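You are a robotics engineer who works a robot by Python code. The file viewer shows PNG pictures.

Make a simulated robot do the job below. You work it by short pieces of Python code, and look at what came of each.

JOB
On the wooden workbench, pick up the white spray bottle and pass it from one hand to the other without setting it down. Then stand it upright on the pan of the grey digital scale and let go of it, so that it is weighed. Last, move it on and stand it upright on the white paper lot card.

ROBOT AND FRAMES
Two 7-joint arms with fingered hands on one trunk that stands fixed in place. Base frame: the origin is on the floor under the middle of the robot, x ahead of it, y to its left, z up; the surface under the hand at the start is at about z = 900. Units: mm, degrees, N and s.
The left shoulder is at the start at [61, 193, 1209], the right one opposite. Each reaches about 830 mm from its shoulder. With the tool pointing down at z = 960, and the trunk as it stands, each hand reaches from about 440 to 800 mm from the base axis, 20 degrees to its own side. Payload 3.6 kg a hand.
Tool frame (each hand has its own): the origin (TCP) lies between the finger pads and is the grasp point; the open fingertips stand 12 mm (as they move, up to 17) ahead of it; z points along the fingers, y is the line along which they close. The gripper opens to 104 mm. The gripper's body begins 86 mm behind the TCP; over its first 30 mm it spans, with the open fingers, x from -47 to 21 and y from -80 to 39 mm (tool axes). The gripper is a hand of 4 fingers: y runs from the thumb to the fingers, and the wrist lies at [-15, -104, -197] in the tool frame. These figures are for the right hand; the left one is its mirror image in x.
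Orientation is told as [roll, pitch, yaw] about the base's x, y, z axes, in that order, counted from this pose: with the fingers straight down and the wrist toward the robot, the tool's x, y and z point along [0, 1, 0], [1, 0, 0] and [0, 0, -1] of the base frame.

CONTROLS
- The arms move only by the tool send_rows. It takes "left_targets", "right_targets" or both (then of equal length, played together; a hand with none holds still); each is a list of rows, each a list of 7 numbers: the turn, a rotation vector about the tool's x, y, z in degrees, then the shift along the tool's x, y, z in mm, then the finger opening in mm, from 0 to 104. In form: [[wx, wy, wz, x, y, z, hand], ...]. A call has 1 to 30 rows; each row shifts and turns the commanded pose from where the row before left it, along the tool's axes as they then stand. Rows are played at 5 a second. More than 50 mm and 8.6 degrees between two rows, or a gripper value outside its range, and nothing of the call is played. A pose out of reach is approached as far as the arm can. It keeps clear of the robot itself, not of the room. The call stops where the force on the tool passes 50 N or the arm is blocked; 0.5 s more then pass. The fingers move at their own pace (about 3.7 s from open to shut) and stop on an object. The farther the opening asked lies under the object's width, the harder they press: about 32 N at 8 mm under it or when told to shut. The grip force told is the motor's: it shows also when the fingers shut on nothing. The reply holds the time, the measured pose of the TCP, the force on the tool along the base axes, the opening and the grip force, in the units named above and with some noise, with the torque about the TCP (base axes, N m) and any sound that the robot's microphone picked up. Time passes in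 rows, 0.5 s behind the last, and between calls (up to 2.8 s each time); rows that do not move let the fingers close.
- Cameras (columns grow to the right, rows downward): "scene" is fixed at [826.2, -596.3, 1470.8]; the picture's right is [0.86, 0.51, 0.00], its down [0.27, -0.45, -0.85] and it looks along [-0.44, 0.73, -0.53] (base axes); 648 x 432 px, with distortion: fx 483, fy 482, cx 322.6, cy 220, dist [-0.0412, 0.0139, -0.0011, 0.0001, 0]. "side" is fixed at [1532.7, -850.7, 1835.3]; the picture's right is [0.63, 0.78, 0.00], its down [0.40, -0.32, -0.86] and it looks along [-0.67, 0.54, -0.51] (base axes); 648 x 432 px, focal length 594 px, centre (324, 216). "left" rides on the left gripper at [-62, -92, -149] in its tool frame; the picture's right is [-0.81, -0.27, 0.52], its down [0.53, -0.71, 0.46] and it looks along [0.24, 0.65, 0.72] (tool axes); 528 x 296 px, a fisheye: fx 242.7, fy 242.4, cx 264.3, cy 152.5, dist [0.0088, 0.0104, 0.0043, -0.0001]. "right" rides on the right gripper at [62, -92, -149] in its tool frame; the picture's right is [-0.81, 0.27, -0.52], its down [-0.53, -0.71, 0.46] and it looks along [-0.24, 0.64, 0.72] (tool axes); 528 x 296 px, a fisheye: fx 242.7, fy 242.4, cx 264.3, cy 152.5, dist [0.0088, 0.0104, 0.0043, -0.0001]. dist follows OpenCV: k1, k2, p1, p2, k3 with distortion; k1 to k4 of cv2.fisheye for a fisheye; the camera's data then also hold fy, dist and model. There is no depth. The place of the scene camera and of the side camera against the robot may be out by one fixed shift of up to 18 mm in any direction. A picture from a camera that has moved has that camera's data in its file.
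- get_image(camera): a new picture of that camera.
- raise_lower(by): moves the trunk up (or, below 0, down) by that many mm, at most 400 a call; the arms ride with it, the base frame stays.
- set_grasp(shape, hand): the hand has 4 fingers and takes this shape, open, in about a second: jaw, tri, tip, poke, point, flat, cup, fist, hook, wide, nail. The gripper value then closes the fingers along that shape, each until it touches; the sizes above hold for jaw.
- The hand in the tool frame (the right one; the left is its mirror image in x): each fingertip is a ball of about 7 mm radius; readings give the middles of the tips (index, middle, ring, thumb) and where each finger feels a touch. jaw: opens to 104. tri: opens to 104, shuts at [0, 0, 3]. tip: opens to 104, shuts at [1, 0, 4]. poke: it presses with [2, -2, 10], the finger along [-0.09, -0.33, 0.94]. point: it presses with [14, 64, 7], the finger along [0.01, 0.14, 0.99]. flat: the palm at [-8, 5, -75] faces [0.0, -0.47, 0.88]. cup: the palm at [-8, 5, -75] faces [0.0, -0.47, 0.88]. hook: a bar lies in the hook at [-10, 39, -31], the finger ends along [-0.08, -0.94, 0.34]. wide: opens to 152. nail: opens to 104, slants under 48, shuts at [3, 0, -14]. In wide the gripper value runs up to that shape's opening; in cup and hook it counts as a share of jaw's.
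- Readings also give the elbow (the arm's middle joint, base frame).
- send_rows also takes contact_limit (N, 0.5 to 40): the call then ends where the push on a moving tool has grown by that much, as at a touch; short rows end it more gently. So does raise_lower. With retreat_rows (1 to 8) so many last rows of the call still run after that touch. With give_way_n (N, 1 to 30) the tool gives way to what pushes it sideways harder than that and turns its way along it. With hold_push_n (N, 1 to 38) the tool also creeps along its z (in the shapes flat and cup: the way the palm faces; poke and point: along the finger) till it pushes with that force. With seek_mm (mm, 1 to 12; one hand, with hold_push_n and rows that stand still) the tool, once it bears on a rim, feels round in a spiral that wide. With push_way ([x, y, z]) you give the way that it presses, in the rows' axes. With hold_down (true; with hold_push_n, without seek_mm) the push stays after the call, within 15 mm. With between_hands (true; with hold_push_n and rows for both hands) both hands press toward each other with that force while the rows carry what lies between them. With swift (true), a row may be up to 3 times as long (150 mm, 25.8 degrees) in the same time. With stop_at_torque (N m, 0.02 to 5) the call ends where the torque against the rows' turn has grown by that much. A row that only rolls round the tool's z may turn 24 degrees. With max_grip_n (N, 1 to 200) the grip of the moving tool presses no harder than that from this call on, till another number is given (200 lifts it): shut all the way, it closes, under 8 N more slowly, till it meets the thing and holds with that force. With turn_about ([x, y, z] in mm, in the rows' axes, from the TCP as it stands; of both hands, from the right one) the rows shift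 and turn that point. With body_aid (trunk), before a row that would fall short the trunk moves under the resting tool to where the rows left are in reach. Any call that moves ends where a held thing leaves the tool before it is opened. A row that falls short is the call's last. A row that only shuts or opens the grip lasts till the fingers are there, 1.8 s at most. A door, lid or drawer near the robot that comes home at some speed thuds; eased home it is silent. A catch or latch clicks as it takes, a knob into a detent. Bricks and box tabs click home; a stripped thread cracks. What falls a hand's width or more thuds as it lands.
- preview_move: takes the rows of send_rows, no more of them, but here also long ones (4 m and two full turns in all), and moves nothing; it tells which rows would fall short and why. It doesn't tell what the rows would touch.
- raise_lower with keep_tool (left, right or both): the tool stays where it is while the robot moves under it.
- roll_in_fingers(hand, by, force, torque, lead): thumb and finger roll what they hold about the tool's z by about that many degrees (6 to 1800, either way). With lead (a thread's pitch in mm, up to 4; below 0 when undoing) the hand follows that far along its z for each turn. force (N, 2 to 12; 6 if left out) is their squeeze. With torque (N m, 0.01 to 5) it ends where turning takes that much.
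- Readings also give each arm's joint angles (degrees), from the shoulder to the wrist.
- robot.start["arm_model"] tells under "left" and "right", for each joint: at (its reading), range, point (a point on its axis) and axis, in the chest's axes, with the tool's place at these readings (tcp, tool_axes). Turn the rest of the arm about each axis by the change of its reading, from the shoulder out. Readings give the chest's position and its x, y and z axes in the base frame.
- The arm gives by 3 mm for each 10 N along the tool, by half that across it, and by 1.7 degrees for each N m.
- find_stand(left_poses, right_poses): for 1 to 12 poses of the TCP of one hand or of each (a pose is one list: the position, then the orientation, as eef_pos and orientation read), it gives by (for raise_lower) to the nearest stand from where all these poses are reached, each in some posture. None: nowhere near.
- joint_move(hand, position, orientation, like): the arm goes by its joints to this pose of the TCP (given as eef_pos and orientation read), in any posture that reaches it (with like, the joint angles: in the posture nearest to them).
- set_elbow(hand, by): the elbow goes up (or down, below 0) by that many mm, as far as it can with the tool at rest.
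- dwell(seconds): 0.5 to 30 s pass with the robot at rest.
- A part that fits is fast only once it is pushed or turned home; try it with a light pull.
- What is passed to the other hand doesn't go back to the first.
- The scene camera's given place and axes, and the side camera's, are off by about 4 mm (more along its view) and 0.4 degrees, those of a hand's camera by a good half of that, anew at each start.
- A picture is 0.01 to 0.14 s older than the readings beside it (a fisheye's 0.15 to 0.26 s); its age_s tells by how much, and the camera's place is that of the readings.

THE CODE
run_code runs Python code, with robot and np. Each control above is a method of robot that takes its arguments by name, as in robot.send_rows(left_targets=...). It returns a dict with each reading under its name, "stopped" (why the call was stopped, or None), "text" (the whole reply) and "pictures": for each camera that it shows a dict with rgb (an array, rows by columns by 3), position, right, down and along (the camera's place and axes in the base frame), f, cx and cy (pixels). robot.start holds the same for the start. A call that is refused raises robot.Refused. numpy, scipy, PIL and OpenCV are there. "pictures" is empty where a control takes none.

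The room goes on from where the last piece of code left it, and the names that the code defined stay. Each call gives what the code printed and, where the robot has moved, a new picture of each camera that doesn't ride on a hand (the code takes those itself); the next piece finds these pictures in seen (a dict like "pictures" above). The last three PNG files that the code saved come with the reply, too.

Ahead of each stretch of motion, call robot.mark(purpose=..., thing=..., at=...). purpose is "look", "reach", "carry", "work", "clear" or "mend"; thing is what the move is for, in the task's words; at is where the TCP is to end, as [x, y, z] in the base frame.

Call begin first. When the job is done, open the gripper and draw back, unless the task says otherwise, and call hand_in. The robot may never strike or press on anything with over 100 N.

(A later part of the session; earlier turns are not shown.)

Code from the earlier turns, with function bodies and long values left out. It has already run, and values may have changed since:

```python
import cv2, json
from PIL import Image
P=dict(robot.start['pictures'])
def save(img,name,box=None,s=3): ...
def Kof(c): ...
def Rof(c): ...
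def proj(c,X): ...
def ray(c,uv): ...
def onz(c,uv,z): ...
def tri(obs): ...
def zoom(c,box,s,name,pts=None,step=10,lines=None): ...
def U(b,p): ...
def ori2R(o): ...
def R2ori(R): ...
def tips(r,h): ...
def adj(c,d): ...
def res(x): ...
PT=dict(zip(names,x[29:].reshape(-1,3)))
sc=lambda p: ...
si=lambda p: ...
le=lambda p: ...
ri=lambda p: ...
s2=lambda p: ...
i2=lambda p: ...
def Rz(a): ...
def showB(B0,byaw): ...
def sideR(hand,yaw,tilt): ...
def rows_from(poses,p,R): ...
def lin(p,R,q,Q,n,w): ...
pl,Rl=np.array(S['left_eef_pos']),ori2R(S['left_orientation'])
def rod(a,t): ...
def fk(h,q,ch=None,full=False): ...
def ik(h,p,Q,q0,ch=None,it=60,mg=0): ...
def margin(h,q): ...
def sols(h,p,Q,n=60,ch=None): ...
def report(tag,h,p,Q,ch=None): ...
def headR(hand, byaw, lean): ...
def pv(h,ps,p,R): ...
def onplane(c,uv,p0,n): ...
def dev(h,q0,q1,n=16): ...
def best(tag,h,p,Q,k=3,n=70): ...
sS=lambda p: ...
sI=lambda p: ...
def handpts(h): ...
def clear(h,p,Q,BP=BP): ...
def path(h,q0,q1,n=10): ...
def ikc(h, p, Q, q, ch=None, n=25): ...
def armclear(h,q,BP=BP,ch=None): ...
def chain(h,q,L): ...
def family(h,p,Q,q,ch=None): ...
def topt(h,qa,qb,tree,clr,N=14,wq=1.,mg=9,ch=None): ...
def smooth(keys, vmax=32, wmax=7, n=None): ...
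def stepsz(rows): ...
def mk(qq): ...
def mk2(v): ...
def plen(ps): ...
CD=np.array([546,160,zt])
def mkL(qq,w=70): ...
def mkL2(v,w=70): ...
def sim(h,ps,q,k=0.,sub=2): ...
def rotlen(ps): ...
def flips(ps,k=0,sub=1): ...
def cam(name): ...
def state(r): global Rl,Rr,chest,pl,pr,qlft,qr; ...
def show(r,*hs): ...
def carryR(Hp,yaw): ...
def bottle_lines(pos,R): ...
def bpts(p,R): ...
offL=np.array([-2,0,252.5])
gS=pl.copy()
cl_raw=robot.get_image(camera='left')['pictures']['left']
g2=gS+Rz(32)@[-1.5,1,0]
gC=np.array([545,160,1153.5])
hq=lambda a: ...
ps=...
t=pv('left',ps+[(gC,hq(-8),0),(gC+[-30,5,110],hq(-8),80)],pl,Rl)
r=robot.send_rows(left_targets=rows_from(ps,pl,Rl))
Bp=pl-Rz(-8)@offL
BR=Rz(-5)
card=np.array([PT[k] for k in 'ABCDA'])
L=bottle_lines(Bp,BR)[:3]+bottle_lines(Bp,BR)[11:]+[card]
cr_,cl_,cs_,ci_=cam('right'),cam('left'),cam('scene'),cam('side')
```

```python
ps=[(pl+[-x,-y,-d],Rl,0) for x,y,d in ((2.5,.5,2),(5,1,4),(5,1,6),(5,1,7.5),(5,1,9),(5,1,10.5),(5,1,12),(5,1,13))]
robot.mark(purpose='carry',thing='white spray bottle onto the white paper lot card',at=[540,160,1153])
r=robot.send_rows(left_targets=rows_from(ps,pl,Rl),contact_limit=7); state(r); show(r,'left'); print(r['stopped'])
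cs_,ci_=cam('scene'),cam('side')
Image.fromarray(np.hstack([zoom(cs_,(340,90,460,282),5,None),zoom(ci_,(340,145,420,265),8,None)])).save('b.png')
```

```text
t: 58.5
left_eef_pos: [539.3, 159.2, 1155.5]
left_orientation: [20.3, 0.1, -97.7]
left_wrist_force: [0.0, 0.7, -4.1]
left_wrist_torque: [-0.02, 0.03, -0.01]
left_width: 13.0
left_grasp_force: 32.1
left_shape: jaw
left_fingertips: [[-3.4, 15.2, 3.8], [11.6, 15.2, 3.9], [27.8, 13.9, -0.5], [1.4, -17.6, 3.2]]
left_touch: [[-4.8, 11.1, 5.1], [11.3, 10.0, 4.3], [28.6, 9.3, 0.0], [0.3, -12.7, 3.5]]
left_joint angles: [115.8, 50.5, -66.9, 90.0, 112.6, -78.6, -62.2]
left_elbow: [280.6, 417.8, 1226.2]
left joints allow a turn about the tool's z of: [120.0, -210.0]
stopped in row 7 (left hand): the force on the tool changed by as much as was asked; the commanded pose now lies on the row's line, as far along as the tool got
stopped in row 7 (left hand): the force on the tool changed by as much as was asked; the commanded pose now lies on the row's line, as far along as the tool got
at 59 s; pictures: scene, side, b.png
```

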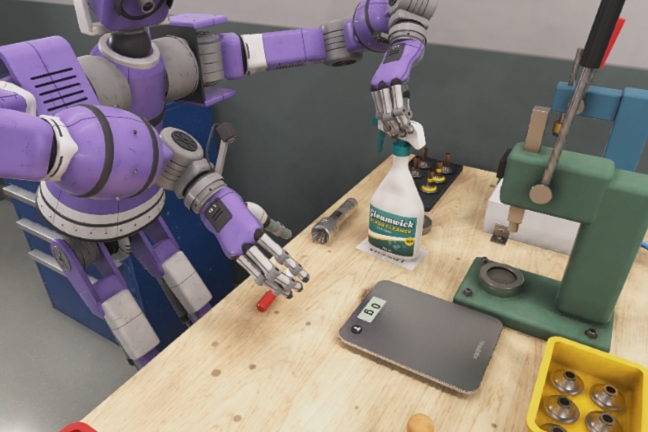

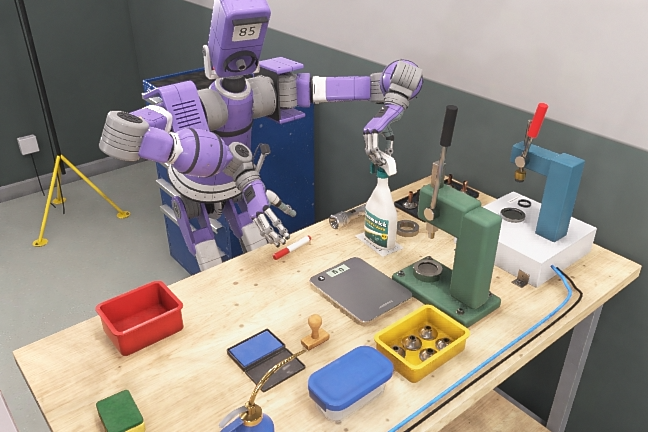

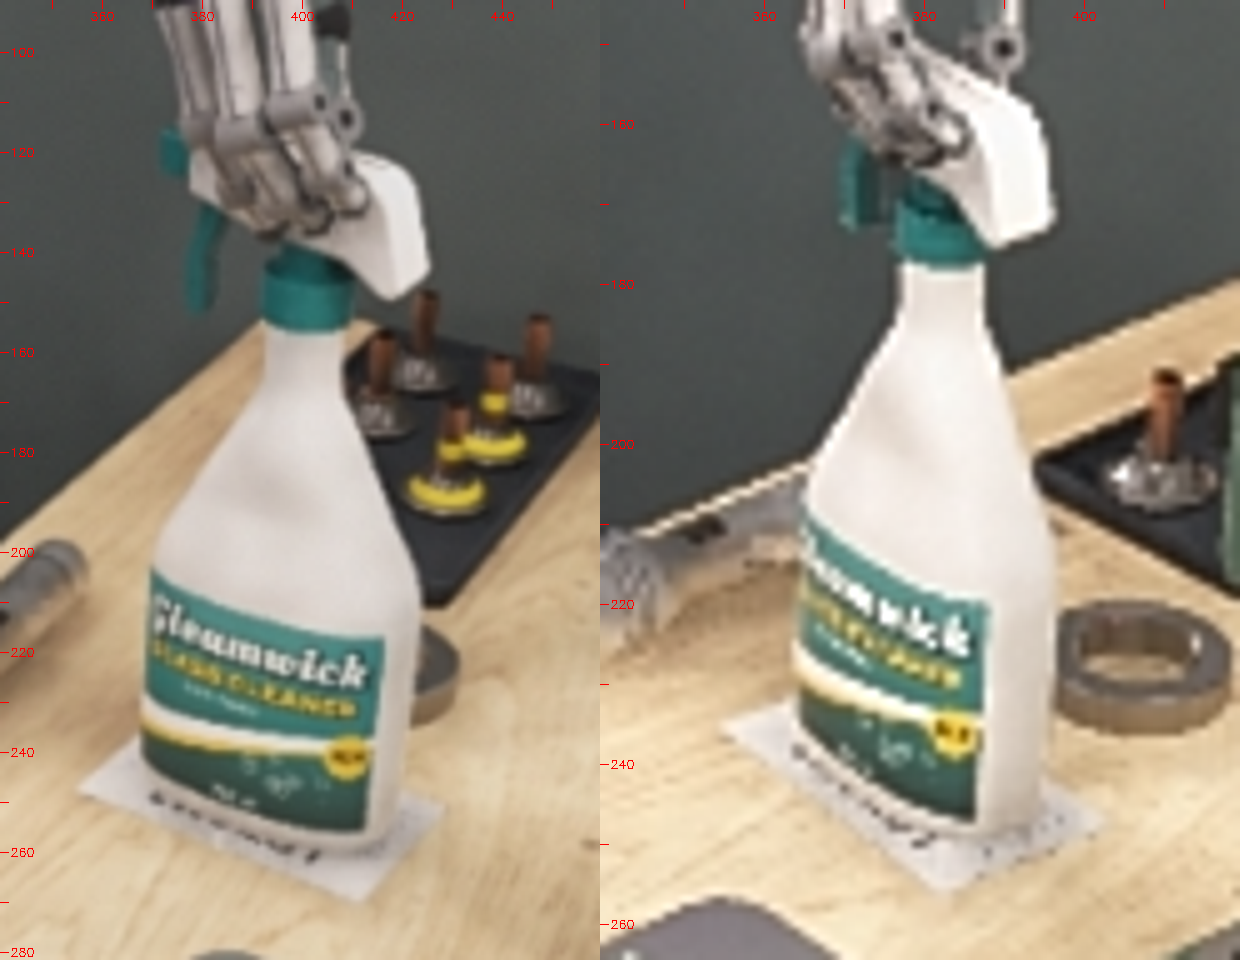

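```python
p0=pl+[0,0,-1.5]; end=p0+[-60,15,120]
ps=[(p0,Rl,0),(p0,Rl,48)]+smooth([(p0,Rl,70),(p0-Rl[:,2]*55,Rl,90),(end,Rl,104)],vmax=24)
t=pv('left',ps,pl,Rl); print(t); assert t.startswith('every')
robot.mark(purpose='clear',thing='white spray bottle on the white paper lot card',at=end.round().tolist())
r=robot.send_rows(left_targets=rows_from(ps,pl,Rl)); state(r); show(r,'left')
L=bottle_lines(CD,Rz(-5)); L=L[:2]+L[9:]+[card]
cl_,cs_,ci_=cam('left'),cam('scene'),cam('side')
zoom(cl_,(0,0,528,296),2.5,'a.png',lines=[card])
Image.fromarray(np.hstack([zoom(cs_,(340,90,460,282),5,None,lines=L),zoom(ci_,(340,145,420,265),8,None,lines=L)])).save('b.png')
Image.fromarray(np.vstack([cv2.absdiff(cs_['rgb'],P['scene']['rgb']),cv2.absdiff(ci_['rgb'],P['side']['rgb'])])).save('c.png')
```

```text
every row is in reach
t: 65.0
left_eef_pos: [478.1, 175.2, 1274.5]
left_orientation: [20.5, 0.1, -97.8]
left_wrist_force: [1.1, 0.3, -0.1]
left_wrist_torque: [-0.04, 0.0, -0.01]
left_width: 98.8
left_grasp_force: 0.0
left_shape: jaw
left_fingertips: [[-6.1, 57.4, 3.5], [11.9, 57.7, 4.0], [27.6, 59.5, -0.6], [-0.5, -59.6, 2.3]]
left_joint angles: [128.2, 51.6, -61.0, 90.6, 119.3, -91.2, -52.7]
left_elbow: [264.6, 421.3, 1275.2]
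left joints allow a turn about the tool's z of: [110.0, -220.0]
at 66 s; pictures: scene, side, a.png, b.png, c.png
```

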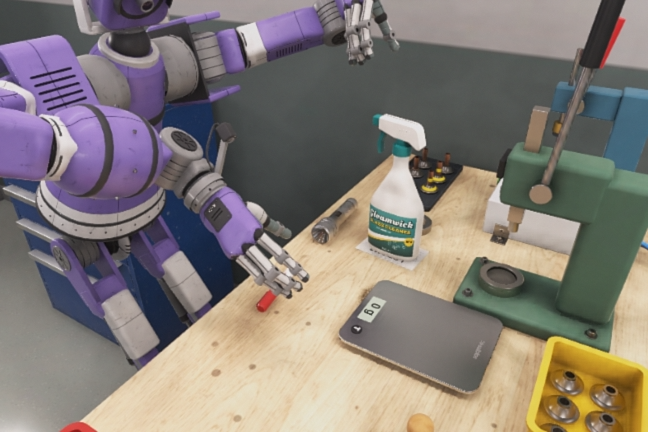

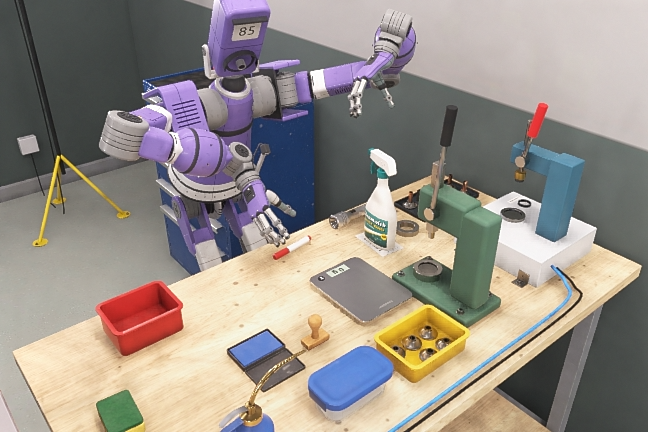

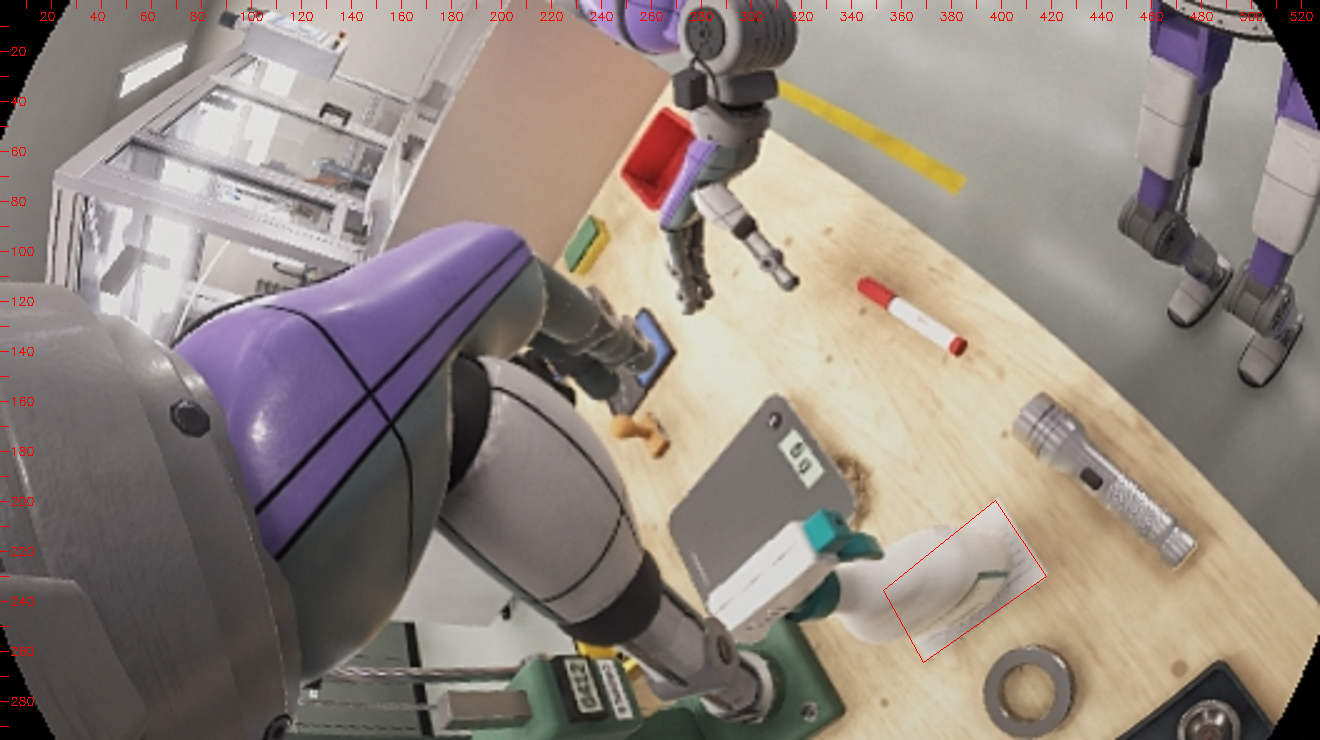

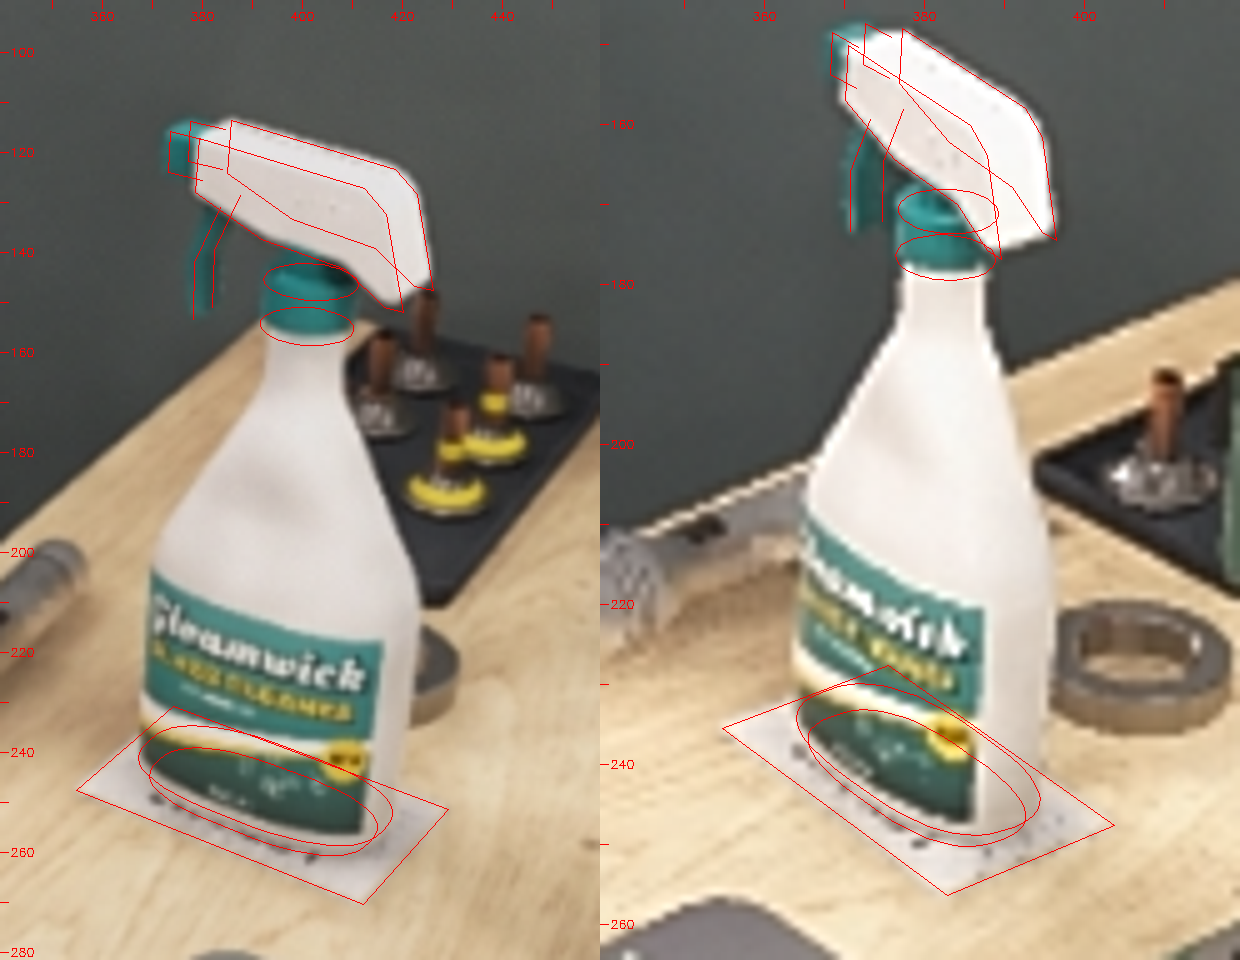

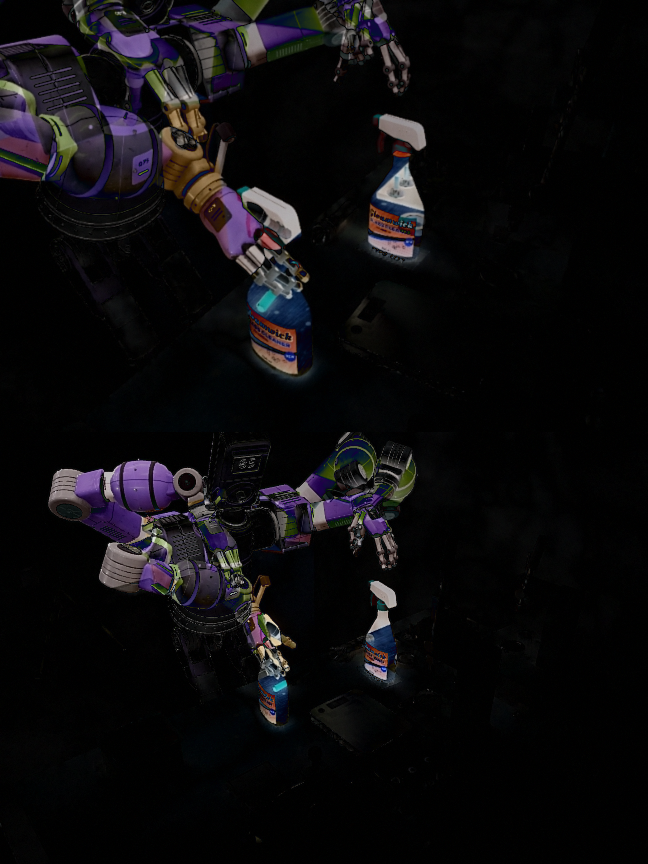

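Request:
hand_in()

```text
Handed in.
```

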